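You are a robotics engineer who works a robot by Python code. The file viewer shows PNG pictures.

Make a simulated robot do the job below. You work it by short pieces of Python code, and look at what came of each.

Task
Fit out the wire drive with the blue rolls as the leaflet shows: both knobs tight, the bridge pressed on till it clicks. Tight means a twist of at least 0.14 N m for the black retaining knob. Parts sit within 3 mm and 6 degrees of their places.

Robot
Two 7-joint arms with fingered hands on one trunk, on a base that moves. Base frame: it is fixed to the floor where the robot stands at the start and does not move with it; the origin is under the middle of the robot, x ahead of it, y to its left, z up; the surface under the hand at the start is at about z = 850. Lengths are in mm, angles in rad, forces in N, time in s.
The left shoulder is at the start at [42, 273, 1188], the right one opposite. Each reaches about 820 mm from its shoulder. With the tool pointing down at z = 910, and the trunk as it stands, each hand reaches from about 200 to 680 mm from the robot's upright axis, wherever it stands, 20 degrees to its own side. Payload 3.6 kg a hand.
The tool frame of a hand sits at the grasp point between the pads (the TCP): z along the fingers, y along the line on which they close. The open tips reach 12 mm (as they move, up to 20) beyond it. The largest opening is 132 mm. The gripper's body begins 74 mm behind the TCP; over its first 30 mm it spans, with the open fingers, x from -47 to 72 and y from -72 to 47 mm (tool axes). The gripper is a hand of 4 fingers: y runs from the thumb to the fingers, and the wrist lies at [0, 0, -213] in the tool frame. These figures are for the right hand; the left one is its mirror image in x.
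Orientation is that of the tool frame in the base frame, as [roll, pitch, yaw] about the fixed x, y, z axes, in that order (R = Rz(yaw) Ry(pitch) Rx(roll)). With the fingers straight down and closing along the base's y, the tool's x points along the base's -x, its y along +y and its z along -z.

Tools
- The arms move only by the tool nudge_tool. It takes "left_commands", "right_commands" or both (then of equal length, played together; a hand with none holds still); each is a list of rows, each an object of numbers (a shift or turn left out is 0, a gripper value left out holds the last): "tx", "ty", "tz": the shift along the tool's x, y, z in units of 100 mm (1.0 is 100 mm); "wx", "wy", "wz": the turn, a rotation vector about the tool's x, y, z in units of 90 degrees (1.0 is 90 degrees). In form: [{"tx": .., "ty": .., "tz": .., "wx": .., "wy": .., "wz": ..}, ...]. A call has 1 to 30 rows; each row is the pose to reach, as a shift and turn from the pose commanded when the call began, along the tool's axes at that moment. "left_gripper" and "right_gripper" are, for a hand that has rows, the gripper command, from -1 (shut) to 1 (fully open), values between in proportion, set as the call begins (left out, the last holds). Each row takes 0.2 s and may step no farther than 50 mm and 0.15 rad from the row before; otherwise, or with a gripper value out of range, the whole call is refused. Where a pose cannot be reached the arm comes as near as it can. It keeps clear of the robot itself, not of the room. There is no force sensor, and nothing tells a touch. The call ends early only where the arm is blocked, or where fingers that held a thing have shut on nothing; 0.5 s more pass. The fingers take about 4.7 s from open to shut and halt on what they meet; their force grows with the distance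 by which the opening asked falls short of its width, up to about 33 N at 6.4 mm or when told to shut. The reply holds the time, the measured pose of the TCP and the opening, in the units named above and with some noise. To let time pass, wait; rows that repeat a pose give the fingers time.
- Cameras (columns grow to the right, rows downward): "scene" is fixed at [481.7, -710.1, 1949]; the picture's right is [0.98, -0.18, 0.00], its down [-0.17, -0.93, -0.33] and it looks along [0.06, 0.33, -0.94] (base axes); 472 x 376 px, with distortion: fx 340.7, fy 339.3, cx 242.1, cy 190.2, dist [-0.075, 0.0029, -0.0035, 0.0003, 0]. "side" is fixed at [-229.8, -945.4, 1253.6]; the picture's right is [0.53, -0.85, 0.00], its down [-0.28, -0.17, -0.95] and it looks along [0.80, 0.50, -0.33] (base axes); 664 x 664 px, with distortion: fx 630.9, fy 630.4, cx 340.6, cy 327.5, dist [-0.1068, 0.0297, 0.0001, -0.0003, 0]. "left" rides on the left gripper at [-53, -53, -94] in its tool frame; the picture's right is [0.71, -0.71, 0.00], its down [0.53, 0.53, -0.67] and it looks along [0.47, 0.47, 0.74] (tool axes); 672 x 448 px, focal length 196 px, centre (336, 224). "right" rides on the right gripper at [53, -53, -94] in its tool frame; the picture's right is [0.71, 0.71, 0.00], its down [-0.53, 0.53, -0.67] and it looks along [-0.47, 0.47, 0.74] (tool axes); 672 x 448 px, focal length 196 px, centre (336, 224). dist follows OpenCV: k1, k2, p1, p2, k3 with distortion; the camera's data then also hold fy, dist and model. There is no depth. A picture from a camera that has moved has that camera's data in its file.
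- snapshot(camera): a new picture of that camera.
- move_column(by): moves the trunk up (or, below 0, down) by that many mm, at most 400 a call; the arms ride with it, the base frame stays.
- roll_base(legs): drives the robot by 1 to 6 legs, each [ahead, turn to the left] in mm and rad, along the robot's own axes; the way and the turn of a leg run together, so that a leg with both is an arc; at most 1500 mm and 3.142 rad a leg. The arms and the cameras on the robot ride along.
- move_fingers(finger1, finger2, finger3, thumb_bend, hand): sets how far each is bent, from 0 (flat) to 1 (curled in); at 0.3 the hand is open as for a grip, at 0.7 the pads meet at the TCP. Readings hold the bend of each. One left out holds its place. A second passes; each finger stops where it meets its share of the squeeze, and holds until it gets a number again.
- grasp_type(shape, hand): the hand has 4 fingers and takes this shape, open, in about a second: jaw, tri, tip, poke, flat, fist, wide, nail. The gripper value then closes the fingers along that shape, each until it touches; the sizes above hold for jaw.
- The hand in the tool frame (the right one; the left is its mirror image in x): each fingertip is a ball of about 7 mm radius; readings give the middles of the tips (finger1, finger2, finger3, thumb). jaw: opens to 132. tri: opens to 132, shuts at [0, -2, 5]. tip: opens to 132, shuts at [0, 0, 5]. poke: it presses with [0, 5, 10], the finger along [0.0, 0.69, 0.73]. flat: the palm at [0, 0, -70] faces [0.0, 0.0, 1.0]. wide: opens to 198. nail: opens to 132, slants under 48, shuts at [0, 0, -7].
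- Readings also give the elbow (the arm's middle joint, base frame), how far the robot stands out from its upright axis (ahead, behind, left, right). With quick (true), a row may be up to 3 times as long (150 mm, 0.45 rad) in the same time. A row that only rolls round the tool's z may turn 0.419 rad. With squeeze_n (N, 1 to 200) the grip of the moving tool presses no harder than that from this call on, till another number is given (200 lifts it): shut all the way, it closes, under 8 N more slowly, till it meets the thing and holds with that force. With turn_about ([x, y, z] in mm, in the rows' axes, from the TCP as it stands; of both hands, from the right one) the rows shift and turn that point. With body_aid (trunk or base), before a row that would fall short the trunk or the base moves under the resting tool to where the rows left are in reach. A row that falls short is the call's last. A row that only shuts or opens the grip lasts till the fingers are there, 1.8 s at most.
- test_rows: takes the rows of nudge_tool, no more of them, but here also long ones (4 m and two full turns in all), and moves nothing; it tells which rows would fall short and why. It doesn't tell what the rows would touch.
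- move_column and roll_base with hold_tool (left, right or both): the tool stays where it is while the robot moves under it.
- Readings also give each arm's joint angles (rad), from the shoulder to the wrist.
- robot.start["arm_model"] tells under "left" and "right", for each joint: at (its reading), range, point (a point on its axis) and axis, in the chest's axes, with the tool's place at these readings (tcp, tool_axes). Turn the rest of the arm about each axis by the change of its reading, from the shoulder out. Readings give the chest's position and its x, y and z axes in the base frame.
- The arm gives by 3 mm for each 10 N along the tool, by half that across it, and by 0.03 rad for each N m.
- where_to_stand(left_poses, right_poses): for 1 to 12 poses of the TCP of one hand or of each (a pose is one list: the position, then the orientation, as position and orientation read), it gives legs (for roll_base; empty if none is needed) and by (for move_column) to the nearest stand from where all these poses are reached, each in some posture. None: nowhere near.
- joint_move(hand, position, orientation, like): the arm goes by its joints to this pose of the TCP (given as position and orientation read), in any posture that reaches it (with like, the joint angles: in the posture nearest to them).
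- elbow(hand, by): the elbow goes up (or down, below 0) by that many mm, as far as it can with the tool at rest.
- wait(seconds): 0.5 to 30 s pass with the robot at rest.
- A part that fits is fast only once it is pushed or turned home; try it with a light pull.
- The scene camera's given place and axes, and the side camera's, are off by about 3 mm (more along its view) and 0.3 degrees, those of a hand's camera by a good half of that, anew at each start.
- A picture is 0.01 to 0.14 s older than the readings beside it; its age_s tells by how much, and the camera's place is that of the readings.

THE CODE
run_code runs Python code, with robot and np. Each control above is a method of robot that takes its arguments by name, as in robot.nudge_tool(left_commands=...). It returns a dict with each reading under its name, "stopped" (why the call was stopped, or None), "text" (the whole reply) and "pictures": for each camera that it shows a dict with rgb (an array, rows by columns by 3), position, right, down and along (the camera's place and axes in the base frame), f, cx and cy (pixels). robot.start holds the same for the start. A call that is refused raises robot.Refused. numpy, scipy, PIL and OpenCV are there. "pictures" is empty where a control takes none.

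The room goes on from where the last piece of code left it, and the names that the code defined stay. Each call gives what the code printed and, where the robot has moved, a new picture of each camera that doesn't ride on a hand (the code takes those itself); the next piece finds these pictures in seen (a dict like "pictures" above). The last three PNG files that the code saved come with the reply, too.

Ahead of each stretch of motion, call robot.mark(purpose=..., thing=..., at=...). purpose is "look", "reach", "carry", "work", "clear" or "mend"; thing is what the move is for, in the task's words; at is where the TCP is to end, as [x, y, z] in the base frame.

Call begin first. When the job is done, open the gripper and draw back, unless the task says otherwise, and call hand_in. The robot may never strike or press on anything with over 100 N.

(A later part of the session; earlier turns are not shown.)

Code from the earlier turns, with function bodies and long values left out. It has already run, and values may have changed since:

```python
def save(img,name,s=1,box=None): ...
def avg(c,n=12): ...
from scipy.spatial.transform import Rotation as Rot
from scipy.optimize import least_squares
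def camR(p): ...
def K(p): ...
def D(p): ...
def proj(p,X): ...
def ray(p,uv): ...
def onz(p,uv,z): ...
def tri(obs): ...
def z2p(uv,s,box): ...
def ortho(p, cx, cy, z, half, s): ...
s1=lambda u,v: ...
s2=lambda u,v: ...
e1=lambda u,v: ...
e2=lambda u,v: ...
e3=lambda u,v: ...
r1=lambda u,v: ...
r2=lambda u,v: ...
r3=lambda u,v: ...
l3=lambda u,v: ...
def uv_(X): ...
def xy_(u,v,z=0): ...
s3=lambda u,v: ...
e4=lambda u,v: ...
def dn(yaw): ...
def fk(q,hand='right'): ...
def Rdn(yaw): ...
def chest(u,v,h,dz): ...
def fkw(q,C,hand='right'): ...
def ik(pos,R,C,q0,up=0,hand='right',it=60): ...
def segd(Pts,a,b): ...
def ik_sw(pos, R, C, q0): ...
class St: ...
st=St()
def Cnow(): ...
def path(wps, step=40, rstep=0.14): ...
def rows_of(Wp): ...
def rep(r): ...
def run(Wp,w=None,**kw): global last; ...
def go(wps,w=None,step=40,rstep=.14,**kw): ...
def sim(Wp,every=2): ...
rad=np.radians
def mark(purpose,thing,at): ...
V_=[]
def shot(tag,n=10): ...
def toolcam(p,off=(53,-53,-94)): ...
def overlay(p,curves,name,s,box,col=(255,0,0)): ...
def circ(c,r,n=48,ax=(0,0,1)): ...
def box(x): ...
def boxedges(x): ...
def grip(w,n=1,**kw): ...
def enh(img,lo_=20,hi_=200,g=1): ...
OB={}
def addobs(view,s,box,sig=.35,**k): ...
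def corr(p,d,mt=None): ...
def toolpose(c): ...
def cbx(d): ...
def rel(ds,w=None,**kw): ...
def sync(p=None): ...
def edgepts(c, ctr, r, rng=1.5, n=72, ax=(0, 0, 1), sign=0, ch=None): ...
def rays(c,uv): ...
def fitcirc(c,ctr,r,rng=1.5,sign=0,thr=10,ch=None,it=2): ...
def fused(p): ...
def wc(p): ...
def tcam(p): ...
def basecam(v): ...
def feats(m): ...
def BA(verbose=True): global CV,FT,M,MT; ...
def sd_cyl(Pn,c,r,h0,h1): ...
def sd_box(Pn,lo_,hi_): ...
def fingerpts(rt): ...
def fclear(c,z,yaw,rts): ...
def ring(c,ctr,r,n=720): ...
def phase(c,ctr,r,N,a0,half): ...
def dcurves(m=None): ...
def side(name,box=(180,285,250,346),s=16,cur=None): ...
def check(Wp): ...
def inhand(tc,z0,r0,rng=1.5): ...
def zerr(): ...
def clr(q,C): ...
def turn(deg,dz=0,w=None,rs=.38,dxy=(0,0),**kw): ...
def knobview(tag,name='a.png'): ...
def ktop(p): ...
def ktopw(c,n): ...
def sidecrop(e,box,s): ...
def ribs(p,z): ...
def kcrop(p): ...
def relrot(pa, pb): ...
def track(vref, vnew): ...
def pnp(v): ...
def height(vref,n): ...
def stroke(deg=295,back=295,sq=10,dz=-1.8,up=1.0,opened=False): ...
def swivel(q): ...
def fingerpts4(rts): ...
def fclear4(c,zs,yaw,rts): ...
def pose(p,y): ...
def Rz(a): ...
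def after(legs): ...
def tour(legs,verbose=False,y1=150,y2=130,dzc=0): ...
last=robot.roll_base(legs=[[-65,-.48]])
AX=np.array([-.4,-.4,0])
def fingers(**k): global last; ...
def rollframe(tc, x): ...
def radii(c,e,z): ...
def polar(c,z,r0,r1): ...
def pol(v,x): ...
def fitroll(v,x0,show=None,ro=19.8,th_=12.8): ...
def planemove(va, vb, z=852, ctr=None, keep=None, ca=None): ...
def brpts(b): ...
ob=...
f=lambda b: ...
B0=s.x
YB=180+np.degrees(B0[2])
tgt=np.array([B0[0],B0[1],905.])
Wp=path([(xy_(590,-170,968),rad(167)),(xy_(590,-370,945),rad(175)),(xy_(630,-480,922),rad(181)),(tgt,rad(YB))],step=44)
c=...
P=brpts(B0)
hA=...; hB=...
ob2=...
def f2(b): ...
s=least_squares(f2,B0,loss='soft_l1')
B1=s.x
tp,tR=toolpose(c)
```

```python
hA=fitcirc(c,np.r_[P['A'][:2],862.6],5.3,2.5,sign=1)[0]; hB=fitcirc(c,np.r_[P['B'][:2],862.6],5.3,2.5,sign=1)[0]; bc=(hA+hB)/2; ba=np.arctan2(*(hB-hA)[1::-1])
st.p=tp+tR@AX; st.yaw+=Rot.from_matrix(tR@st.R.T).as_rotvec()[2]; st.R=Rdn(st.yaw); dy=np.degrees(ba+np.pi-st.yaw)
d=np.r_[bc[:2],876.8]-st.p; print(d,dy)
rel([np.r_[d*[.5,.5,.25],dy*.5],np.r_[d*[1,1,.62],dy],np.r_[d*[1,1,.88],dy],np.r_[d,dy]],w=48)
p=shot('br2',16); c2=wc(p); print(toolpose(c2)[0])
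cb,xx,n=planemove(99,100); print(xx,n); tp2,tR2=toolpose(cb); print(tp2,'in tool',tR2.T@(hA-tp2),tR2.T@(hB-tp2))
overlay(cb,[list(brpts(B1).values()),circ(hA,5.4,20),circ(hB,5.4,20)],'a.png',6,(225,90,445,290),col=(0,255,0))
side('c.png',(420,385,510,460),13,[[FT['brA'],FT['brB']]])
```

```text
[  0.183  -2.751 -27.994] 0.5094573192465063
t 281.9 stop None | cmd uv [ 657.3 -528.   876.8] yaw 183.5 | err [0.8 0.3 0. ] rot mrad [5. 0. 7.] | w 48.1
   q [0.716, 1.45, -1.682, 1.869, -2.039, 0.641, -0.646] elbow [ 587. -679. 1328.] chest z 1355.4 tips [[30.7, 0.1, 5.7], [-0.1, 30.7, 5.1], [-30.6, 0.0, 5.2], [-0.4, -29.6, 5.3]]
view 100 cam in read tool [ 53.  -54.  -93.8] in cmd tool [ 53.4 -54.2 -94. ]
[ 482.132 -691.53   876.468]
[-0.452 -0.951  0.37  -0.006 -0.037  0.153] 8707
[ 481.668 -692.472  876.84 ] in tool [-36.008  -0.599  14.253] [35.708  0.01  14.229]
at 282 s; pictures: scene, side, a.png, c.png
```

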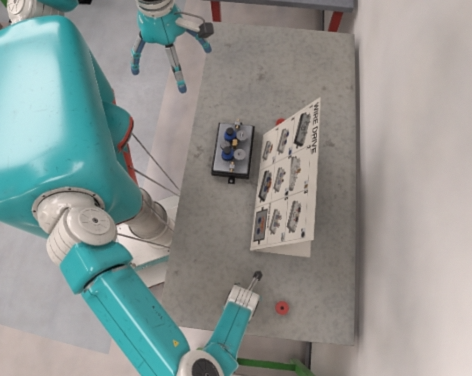

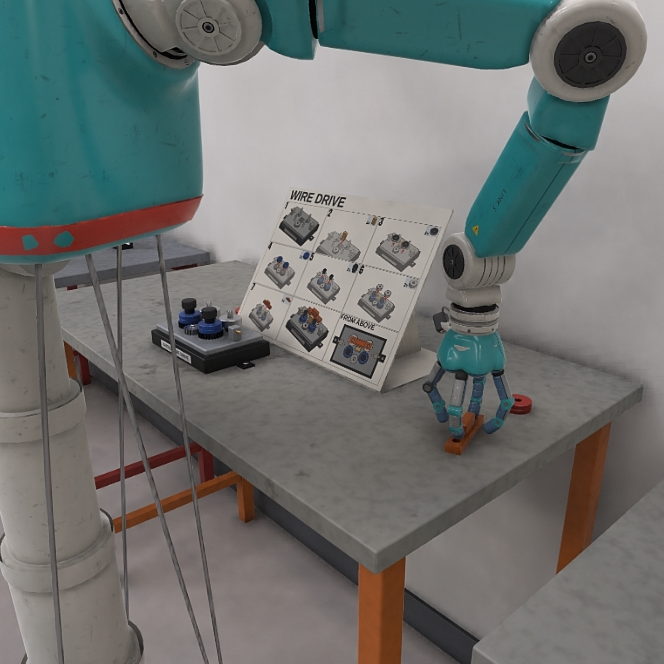

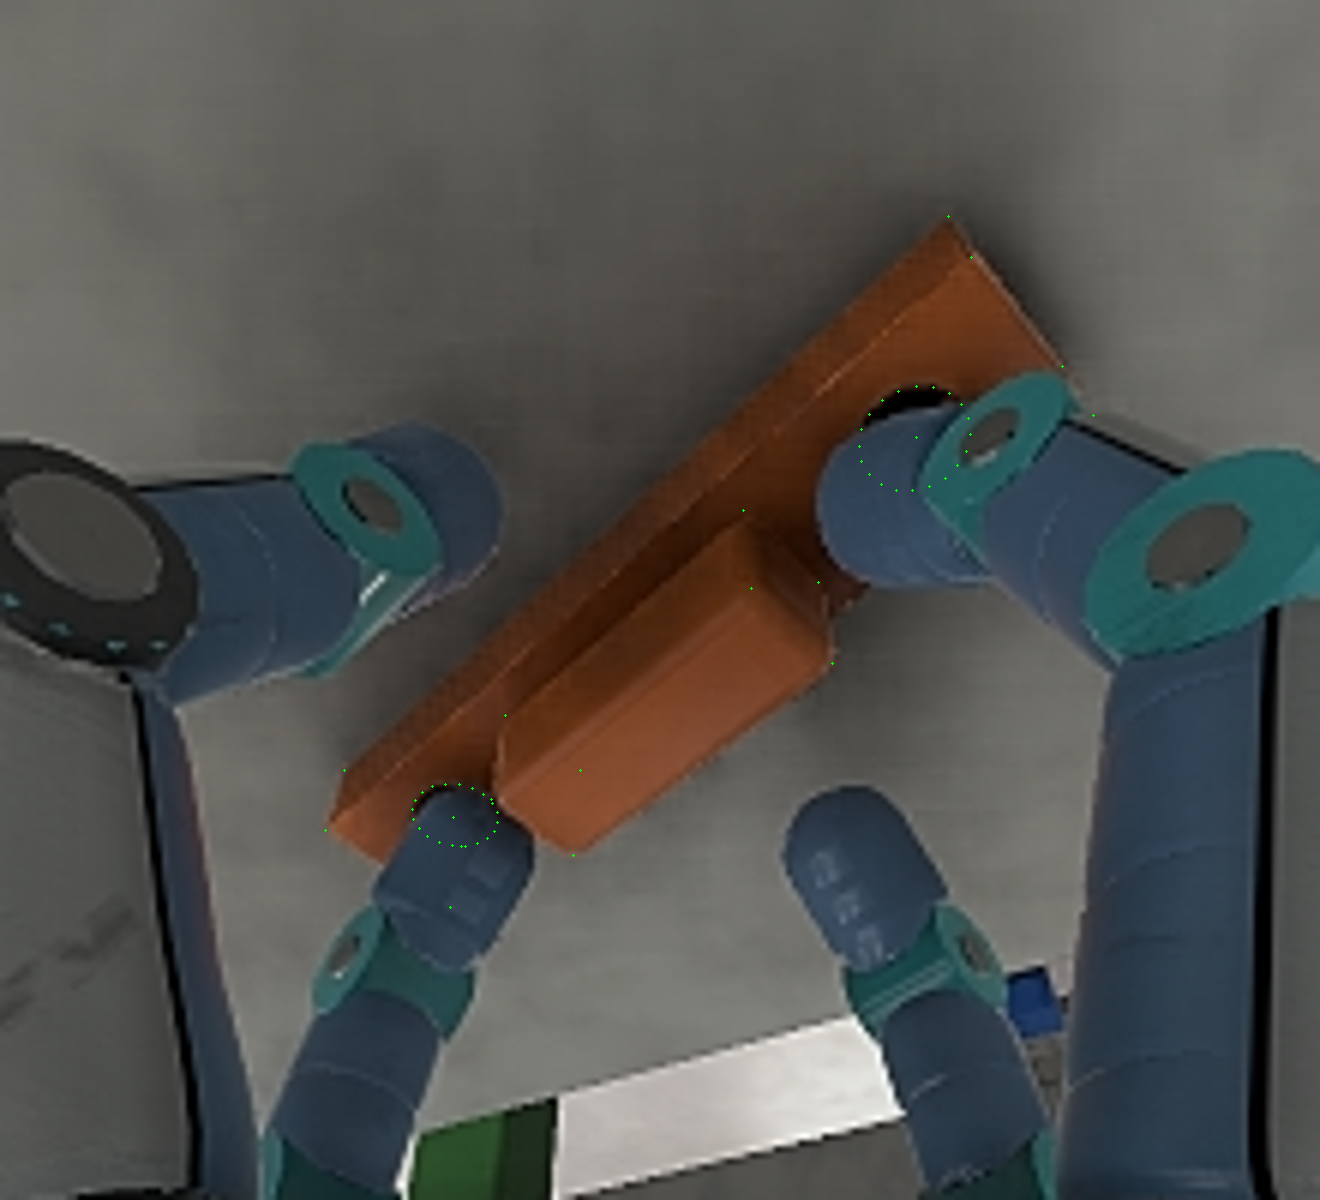

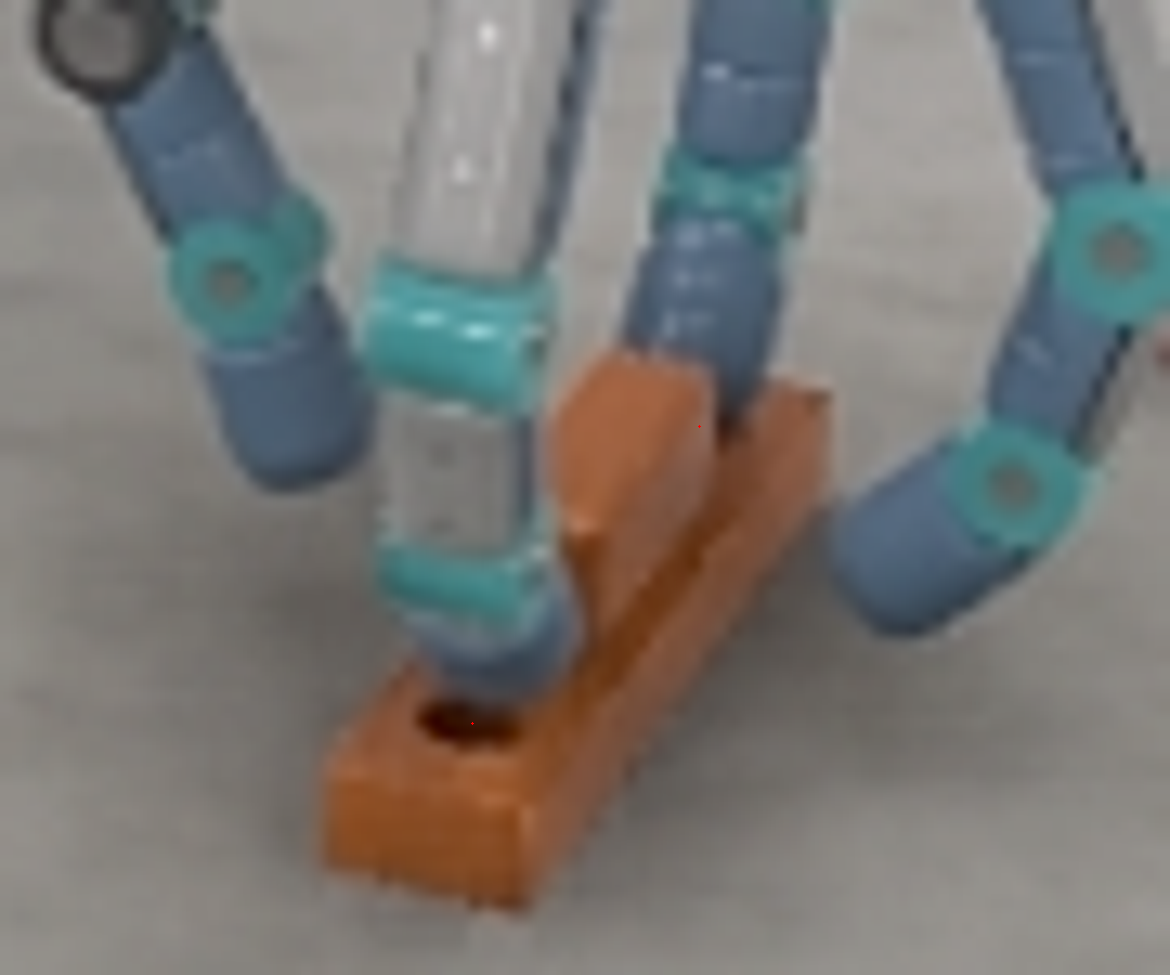

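```python
BR0=(tR2.T@(hA-tp2),tR2.T@(hB-tp2)); st.p=tp2.copy()
grip(4,squeeze_n=20)
p=shot('br3',16); tc=tcam(p)
overlay(tc,[circ(BR0[0],5.4,20),circ(BR0[1],5.4,20),[tR2.T@(q-tp2) for q in brpts(B1).values()]],'a.png',6,(225,90,445,290),col=(0,255,0))
side('c.png',(420,385,510,460),13,[[FT['brA'],FT['brB']]]); print(last['right_bend'])
```

```text
t 284.1 stop None | cmd uv [ 657.6 -528.3  876.8] yaw 183.5 | err [ 0.2  0.9 -0.5] rot mrad [4. 2. 5.] | w 20.0
   q [0.716, 1.449, -1.682, 1.868, -2.033, 0.642, -0.646] elbow [ 585. -674. 1328.] chest z 1355.4 tips [[23.6, 0.0, 5.0], [-0.8, 10.6, 5.3], [-23.5, 0.1, 3.9], [0.4, -9.9, 4.3]]
view 101 cam in read tool [ 53.2 -52.3 -94.3] in cmd tool [ 53.4 -53.  -93.9]
[0.6, 0.68, 0.6, 0.66]
at 284 s; pictures: scene, side, a.png, c.png
```

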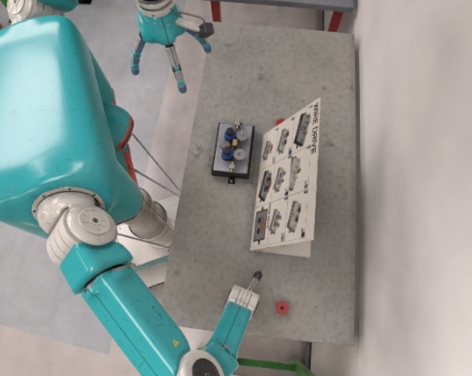

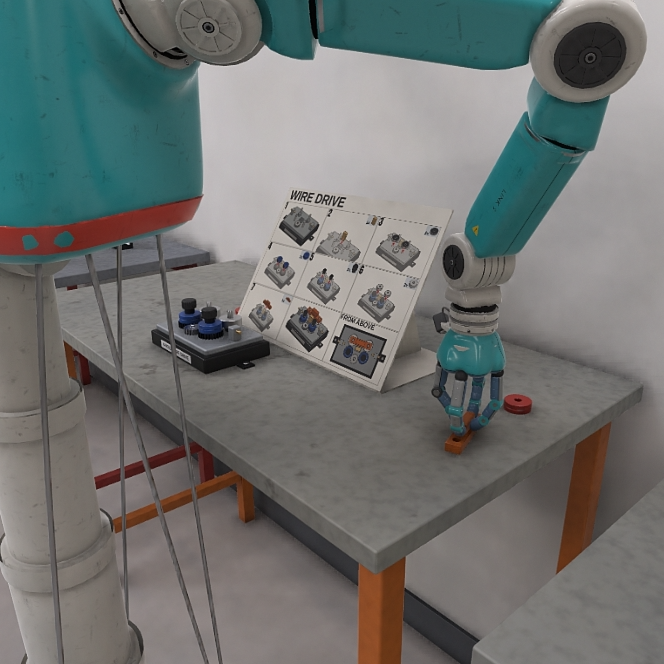

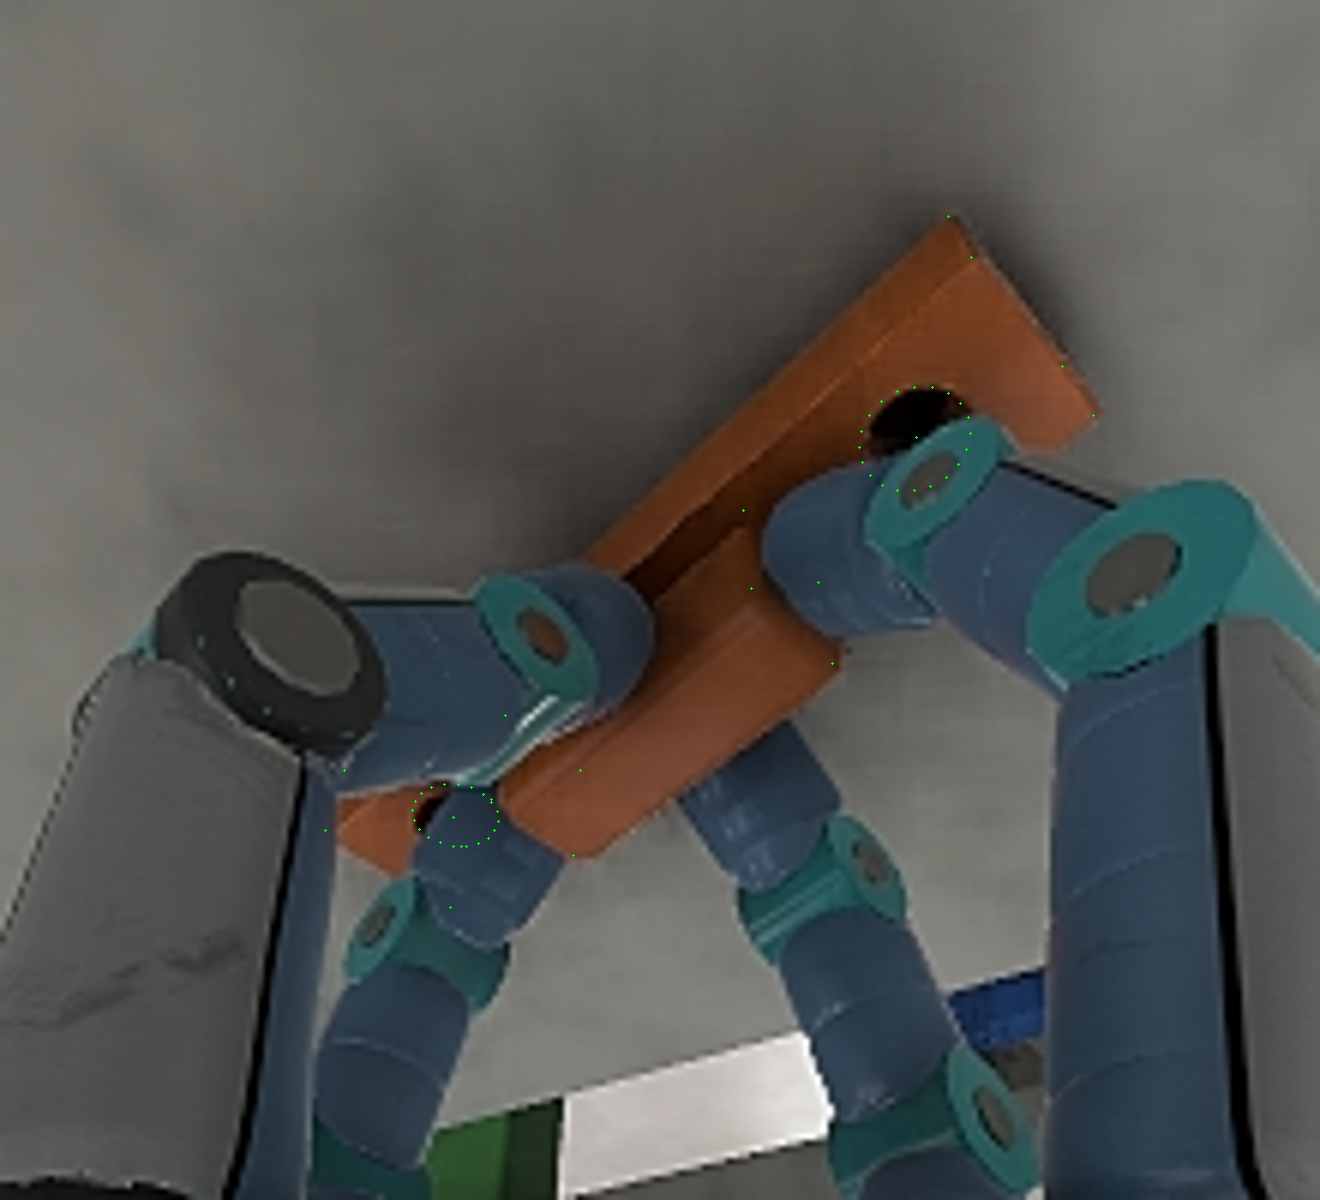

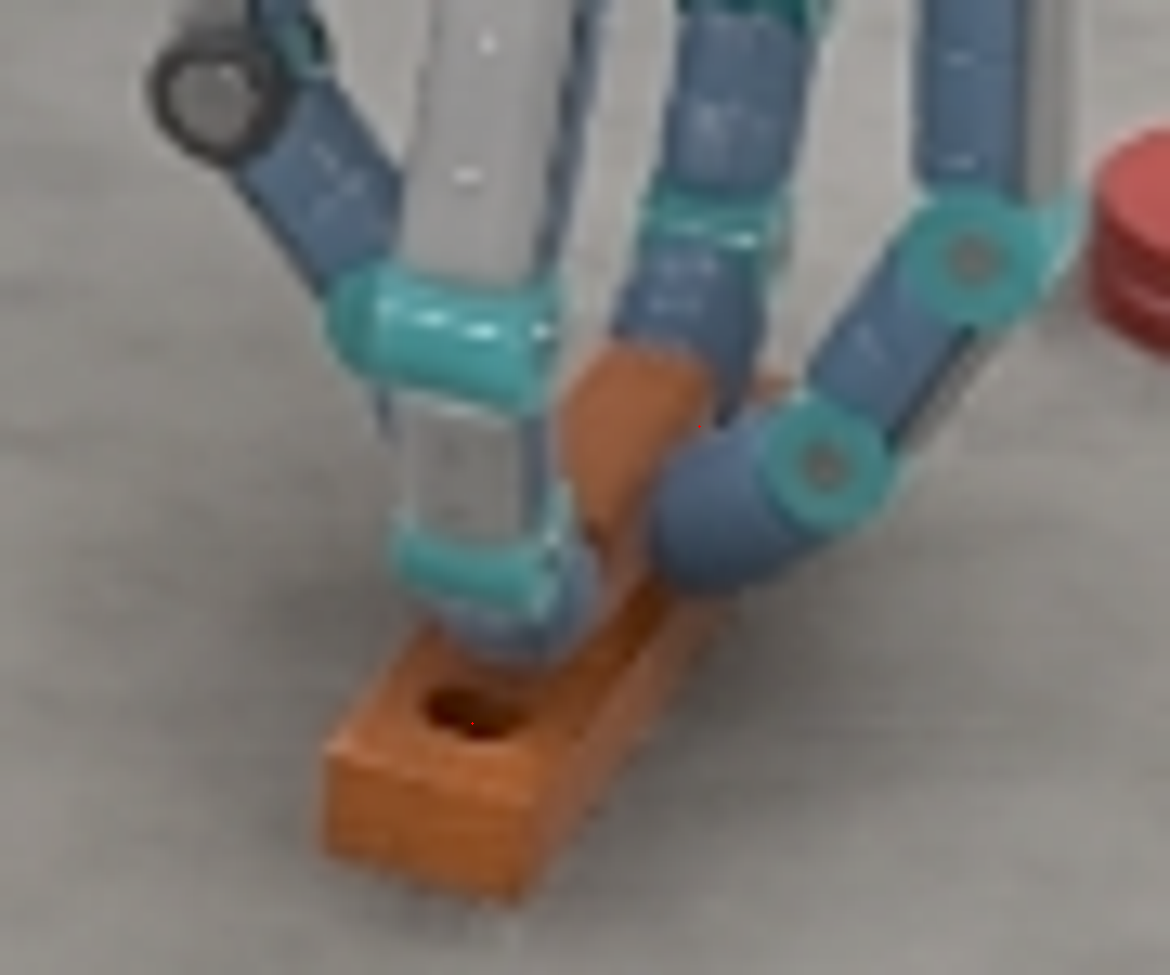

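```python
pm=(FT['pinL']+FT['pinR'])/2; YP=180+np.degrees(np.arctan2(*(FT['pinL']-FT['pinR'])[1::-1])); print(pm,YP)
mark('carry','bridge',np.r_[pm[:2],939])
y0=st.yaw
Wp=path([(st.p+[0,0,22],y0+.02),(xy_(625,-460,935),rad(197)),(xy_(585,-330,968),rad(220)),(xy_(590,-150,988),rad(244)),(xy_(599,-55,985),rad(251.5)),(np.r_[pm[:2],972],rad(YP))],step=42); print(len(Wp)); sim(Wp,3)
if check(Wp):
    run(Wp)
    p=shot('brP1',16); c=wc(p); print(toolpose(c)[0])
    overlay(dict(c,rgb=enh(c['rgb'],0,220,.8)),dcurves(),'a.png',4,(150,0,510,290),col=(0,255,0))
    side('c.png',(165,255,265,350),12)
```

```text
[ 571.108 -185.32   928.53 ] 253.32646828408326
16
0 [ 658. -528.  894.] [ 0.74  1.49 -1.68  1.92 -2.02  0.66 -0.66] 0.0 elb [ 584. -681. 1342.] {'fore': 172, 'wrist': 171, 'elb': 390, 'hand': 117, 'cam': 85}
3 [ 620. -444.  941.] [ 0.85  1.44 -1.65  2.19 -2.15  0.91 -0.6 ] 0.0 elb [ 602. -662. 1343.] {'fore': 165, 'wrist': 153, 'elb': 372, 'hand': 76, 'cam': 105}
6 [ 586. -334.  967.] [ 1.    1.15 -1.62  2.26 -2.13  1.15 -0.63] 0.0 elb [ 649. -585. 1311.] {'fore': 187, 'wrist': 178, 'elb': 286, 'hand': 90, 'cam': 171}
9 [ 582. -219.  984.] [ 1.16  0.82 -1.58  2.07 -1.98  1.25 -0.82] 0.0 elb [ 675. -474. 1298.] {'fore': 169, 'wrist': 189, 'elb': 196, 'hand': 101, 'cam': 202}
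12 [ 595. -102.  987.] [ 1.27  0.49 -1.54  1.67 -1.83  1.27 -1.12] 0.0 elb [ 664. -367. 1293.] {'fore': 170, 'wrist': 181, 'elb': 164, 'hand': 92, 'cam': 206}
15 [600. -17. 972.] [ 1.31  0.21 -1.52  1.23 -1.76  1.26 -1.37] 0.0 elb [ 624. -289. 1279.] {'fore': 179, 'wrist': 168, 'elb': 184, 'hand': 80, 'cam': 198}
every row is in reach
right fingertips at the last pose, as now bent (base frame): [[576.0, -162.0, 967.0], [579.0, -188.0, 966.0], [562.0, -207.0, 968.0], [559.0, -182.0, 968.0]]
min leaflet clearance 71 ik err 0.0 elbow max u 676 margin [1.66 0.61 0.89 0.25 0.7  0.74 1.63] every row is in reach
t 287.8 stop None | cmd uv [600.2 -16.5 972. ] yaw 253.3 | err [-1.8 -1.8 -0.1] rot mrad [3. 3. 4.] | w 20.7
   q [1.312, 0.218, -1.532, 1.244, -1.754, 1.25, -1.368] elbow [ 622. -293. 1282.] chest z 1355.7 tips [[24.1, -0.5, 3.7], [-0.8, 10.6, 5.3], [-23.5, 0.1, 3.9], [0.4, -9.9, 4.3]]
view 102 cam in read tool [ 55.9 -54.2 -94.5] in cmd tool [ 53.3 -55.3 -94.7]
[ 569.216 -185.65   971.876]
at 288 s; pictures: scene, side, a.png, c.png
```

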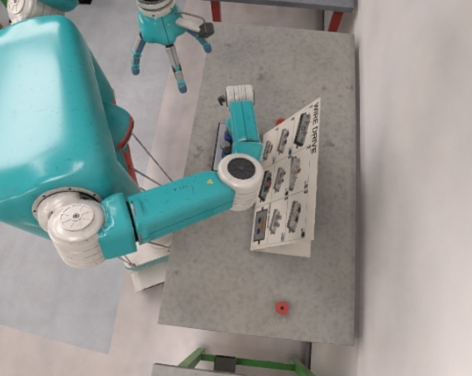

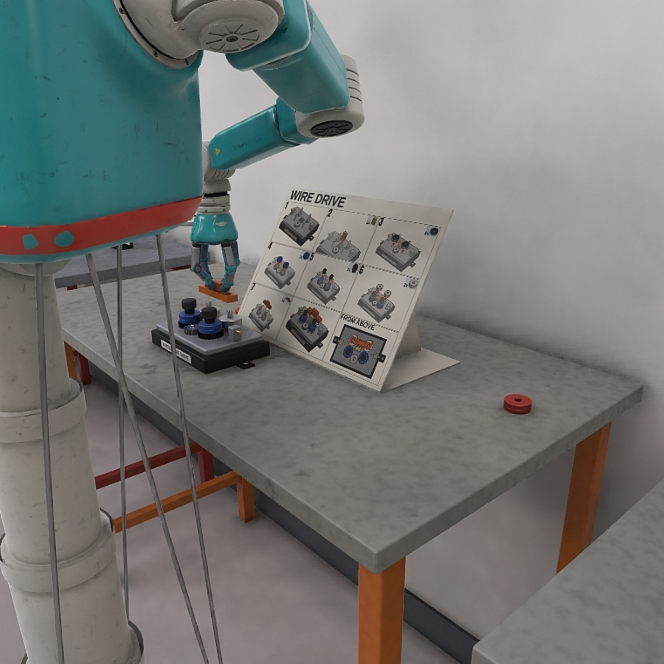

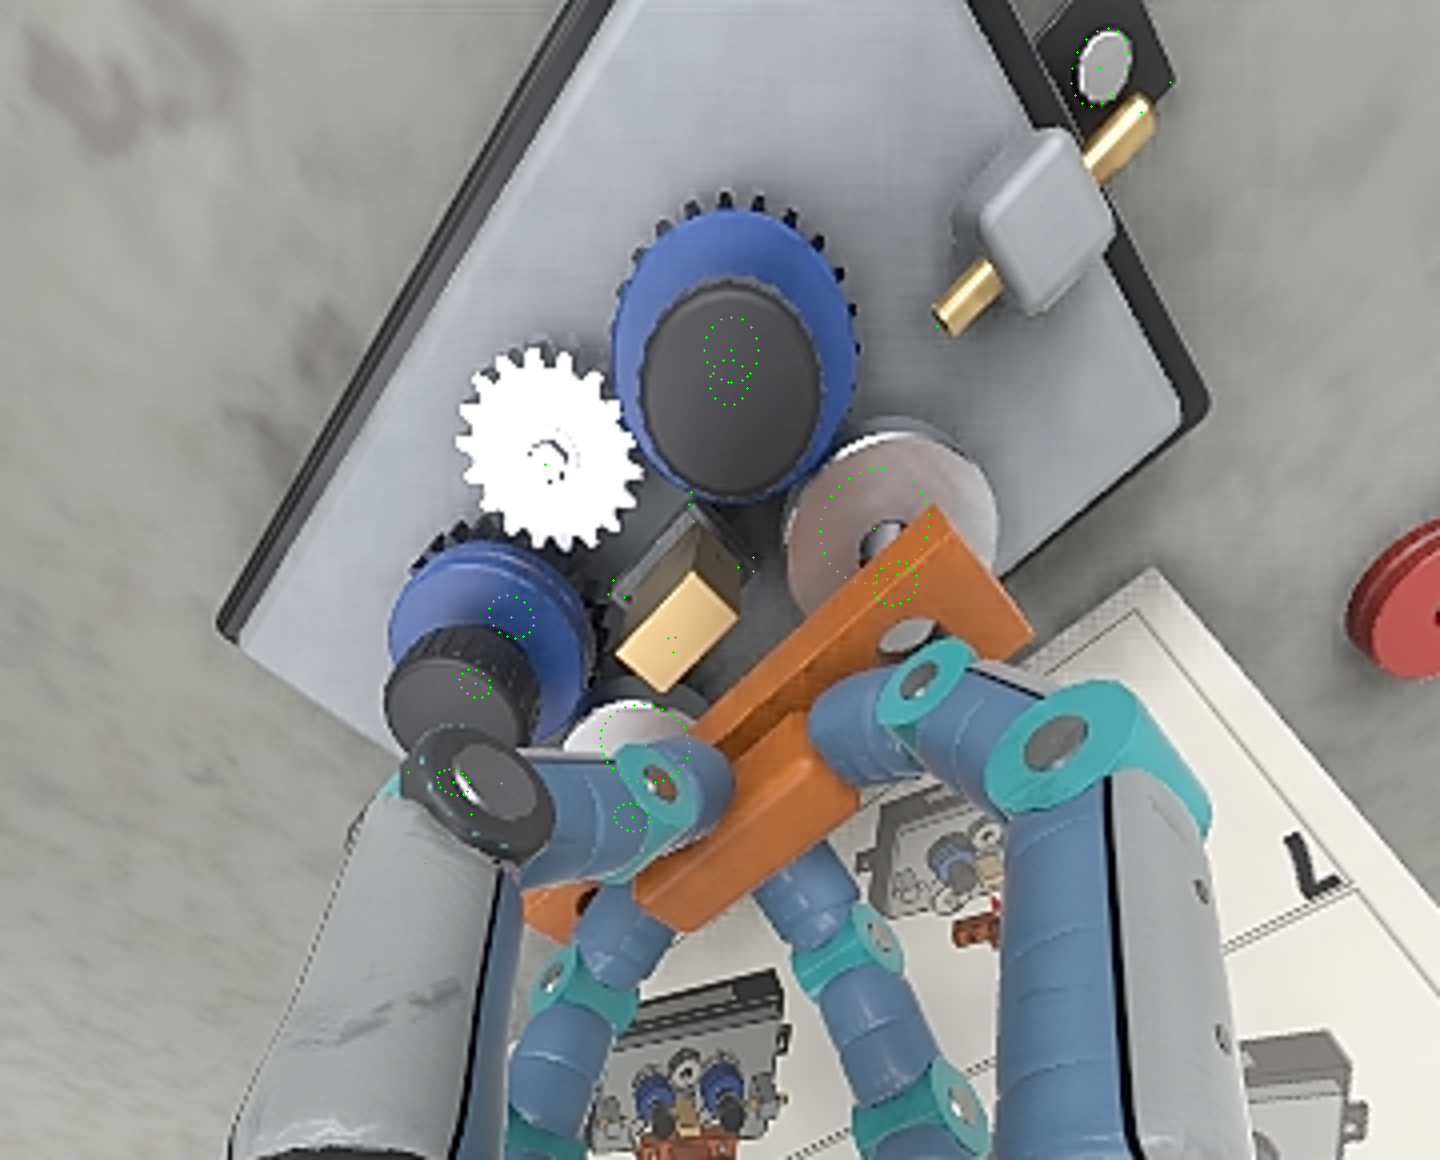

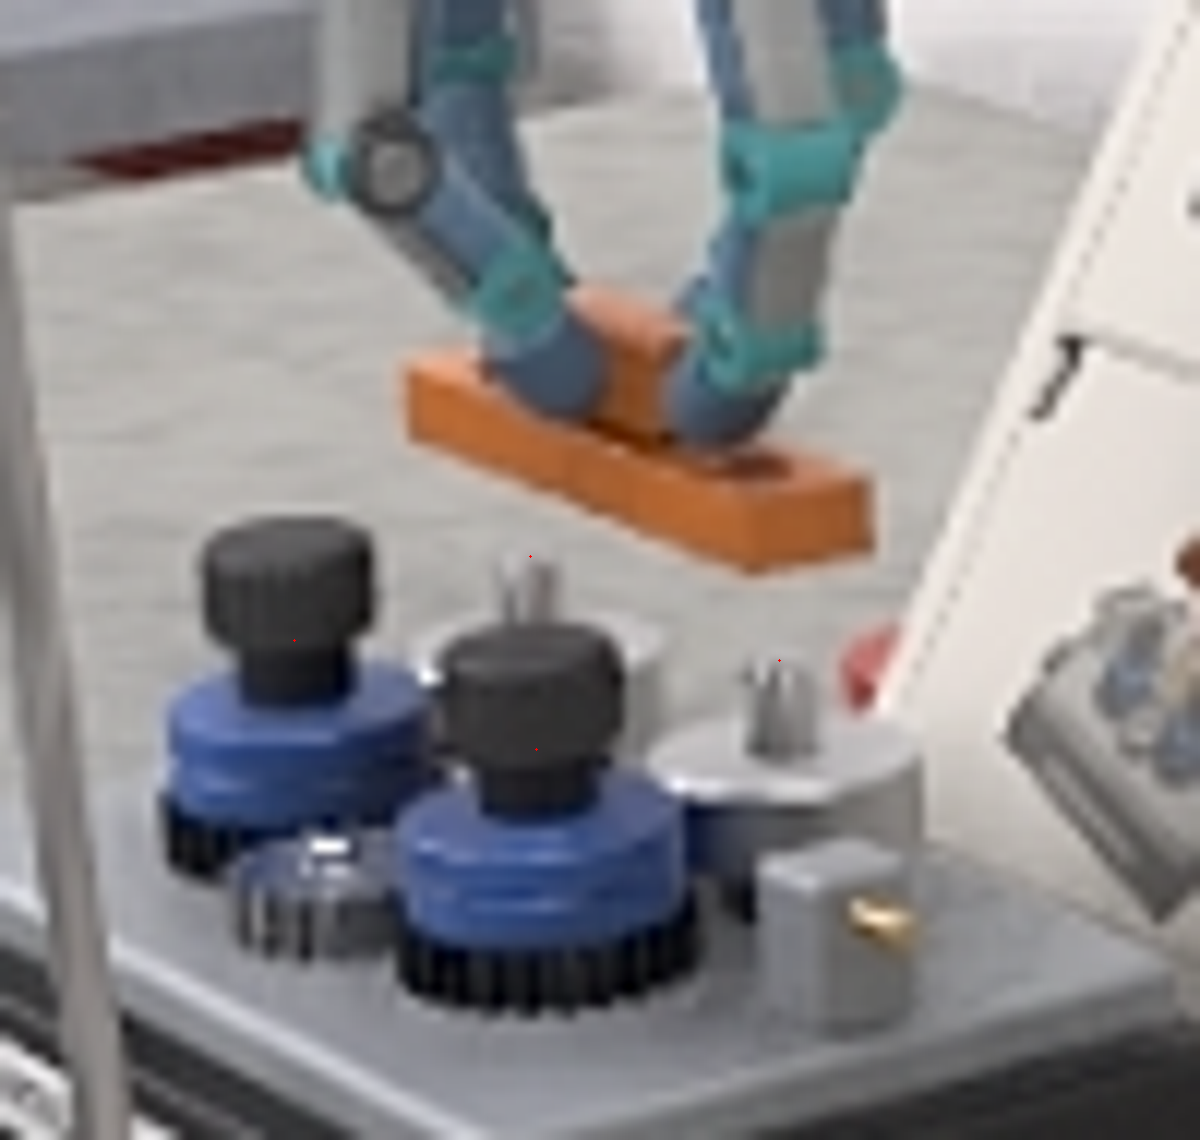

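```python
addobs(102,4,(150,0,510,290),boltL=(1105,66),lugFL=(1175,79),noL=(1147,105),niL=(942,323),pinion=(548,461),oNL=(692,502),oNR=(611,593))
addobs(98,4,(100,0,440,260),boltL=(321,123),lugNL=(256,132),lugFL=(296,5),noL=(205,184),niL=(449,391),pinL=(630,465),pinR=(958,757),lugFR=(1118,808),noR=(1067,908),niR=(983,834))
BA(False); tp,tR=toolpose(CV[102]); print(tp,Rot.from_matrix(tR@st.R.T).as_rotvec()*1000)
for v in (98,102): print({k:(proj(CV[v],FT[k])[0]-OB[v][k][0]).round(1).tolist() for k in OB[v]})
print('pins in tool',tR.T@(FT['pinL']-tp),tR.T@(FT['pinR']-tp))
print(fitcirc(CV[102],np.r_[FT['pinL'][:2],913.7],19.6,1.2),FT['pinL']); print(fitcirc(CV[102],np.r_[FT['shL'][:2],913.7],19.8,1.2),FT['shL'])
# bridge model in its own frame (z down, origin mid-way between the holes on the bar's top)
def bframe(tc,x):
    R=Rot.from_rotvec(x[3:]).as_matrix(); return dict(tc,position=R.T@(tc['position']-x[:3]),right=R.T@tc['right'],down=R.T@tc['down'],along=R.T@tc['along'])
def bcurves(L=49.3,W=10.1,T=11.2,l=18.7,w=6,H=15):
    ln=lambda a,b:np.linspace(a,b,int(np.linalg.norm(np.subtract(a,b))/2.5)+2)
    return [circ([35.9,0,0],5.4,24),circ([-35.9,0,0],5.4,24),ln([-L,-W,0],[L,-W,0]),ln([-L,W,0],[L,W,0]),ln([L,-W,0],[L,W,0]),ln([-L,-W,0],[-L,W,0]),ln([-L,-W,T],[L,-W,T]),ln([-l,w,-H],[l,w,-H]),ln([-l,-w,-H],[-l,w,-H])]
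x100=np.r_[(BR0[0]+BR0[1])/2,0,0,(BR0[1][1]-BR0[0][1])/71.8]
overlay(bframe(dict(tcam(V_[100]),rgb=enh(V_[100]['rgb'],0,180,.8)),x100),bcurves(),'a.png',9,(270,115,420,245),col=(0,255,0))
xb=x100+[.6,.1,-1.2,0,0,0]
overlay(bframe(tcam(V_[102]),xb),bcurves(),'b.png',9,(270,115,420,245),col=(0,255,0))
```

```text
[ 569.044 -186.249  971.629] [3.954 3.921 4.501]
{'boltL': [-0.0, -0.1], 'lugNL': [0.1, 0.2], 'lugFL': [-0.1, -0.4], 'noL': [-0.4, 0.3], 'niL': [0.4, 0.2], 'pinL': [0.1, -0.1], 'pinR': [0.2, -0.1], 'lugFR': [0.1, 0.6], 'noR': [0.2, -0.1], 'niR': [-1.5, -0.5]}
{'boltL': [-0.2, -0.3], 'lugFL': [-0.1, -0.1], 'noL': [0.1, 0.6], 'niL': [0.0, -0.2], 'pinion': [-0.0, 0.1], 'oNL': [-0.0, -0.0], 'oNR': [0.0, -0.1]}
pins in tool [37.339  2.076 43.218] [-34.517   1.763  43.027]
(array([ 581.698, -150.581,  913.7  ]), np.float64(19.83), 52, 0.18) [ 581.418 -150.849  928.501]
(array([ 542.338, -139.308,  913.7  ]), np.float64(19.75), 66, 0.13) [ 542.177 -139.134  923.59 ]
at 288 s; pictures: a.png, b.png
```

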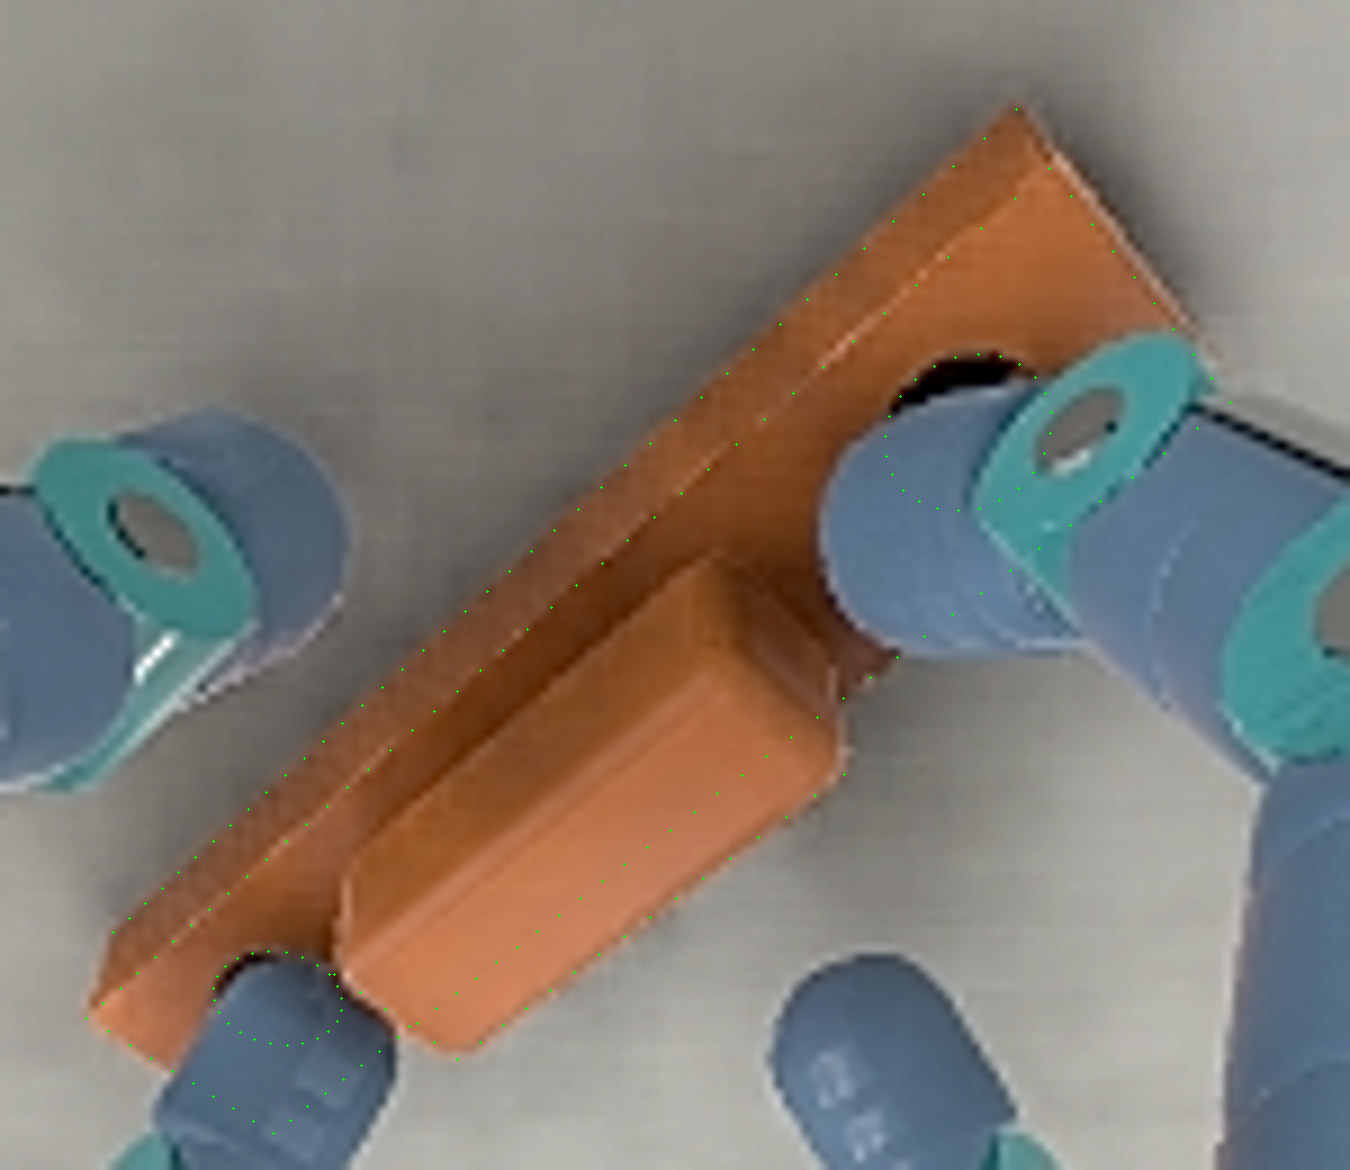

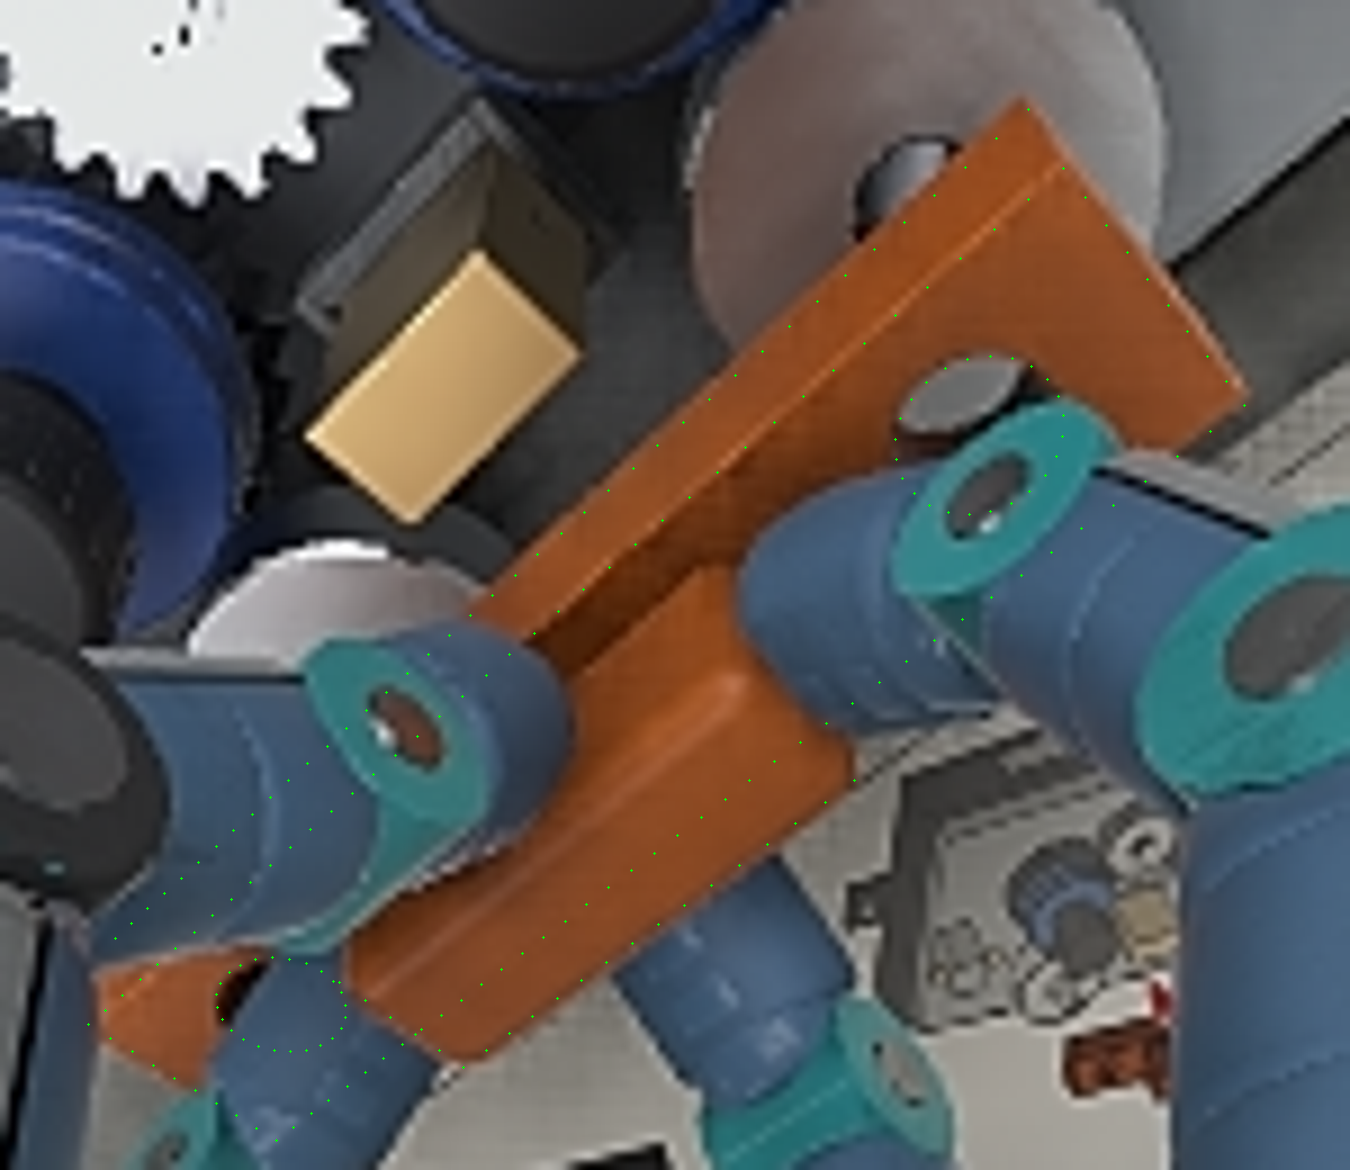

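```python
pm=(FT['pinL']+FT['pinR'])/2; HB=np.array([.45,-.35,24.2]); st.p=tp.copy(); d=pm+[0,0,2.5]-(tp+tR@HB); print(d)
rel([d*[.6,.6,.25],d*[1,1,.62],d*[1,1,.88],d])
def bview(tag):
    global tp,tR,c,p
    p=shot(tag,12); v=len(V_)-1; track(102,v); c=pnp(v); del OB[v]; tp,tR=toolpose(c)
    print('tool',tp,'vs cmd',tp-st.p,'read',toolpose(wc(p))[0],'pins in tool',tR.T@(FT['pinL']-tp),tR.T@(FT['pinR']-tp))
    overlay(bframe(tcam(p),xb),bcurves(),'b.png',8,(260,105,430,255),col=(0,255,0))
    return side('c.png',(175,265,255,340),15)
xb=np.array([.45,-.35,13.0,0,0,.004])
e=bview('brP2')
```

```text
[  2.374   0.355 -16.431]
t 289.1 stop None | cmd uv [600.7 -17.  955.2] yaw 253.3 | err [-1.8  1.4  0.7] rot mrad [3. 1. 4.] | w 20.8
   q [1.29, 0.194, -1.546, 1.194, -1.766, 1.225, -1.393] elbow [ 619. -288. 1270.] chest z 1355.7 tips [[24.1, -0.5, 3.7], [-0.8, 10.6, 5.3], [-23.5, 0.1, 3.9], [0.4, -9.9, 4.3]]
view 103 cam in read tool [ 52.5 -52.2 -94. ] in cmd tool [ 52.8 -54.5 -94.9]
tool [ 570.95  -184.94   955.761] vs cmd [-0.468  0.954  0.563] read [ 569.913 -185.019  955.607] pins in tool [35.564  0.466 27.384] [-36.291   0.2    27.131]
at 289 s; pictures: scene, side, b.png, c.png
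```

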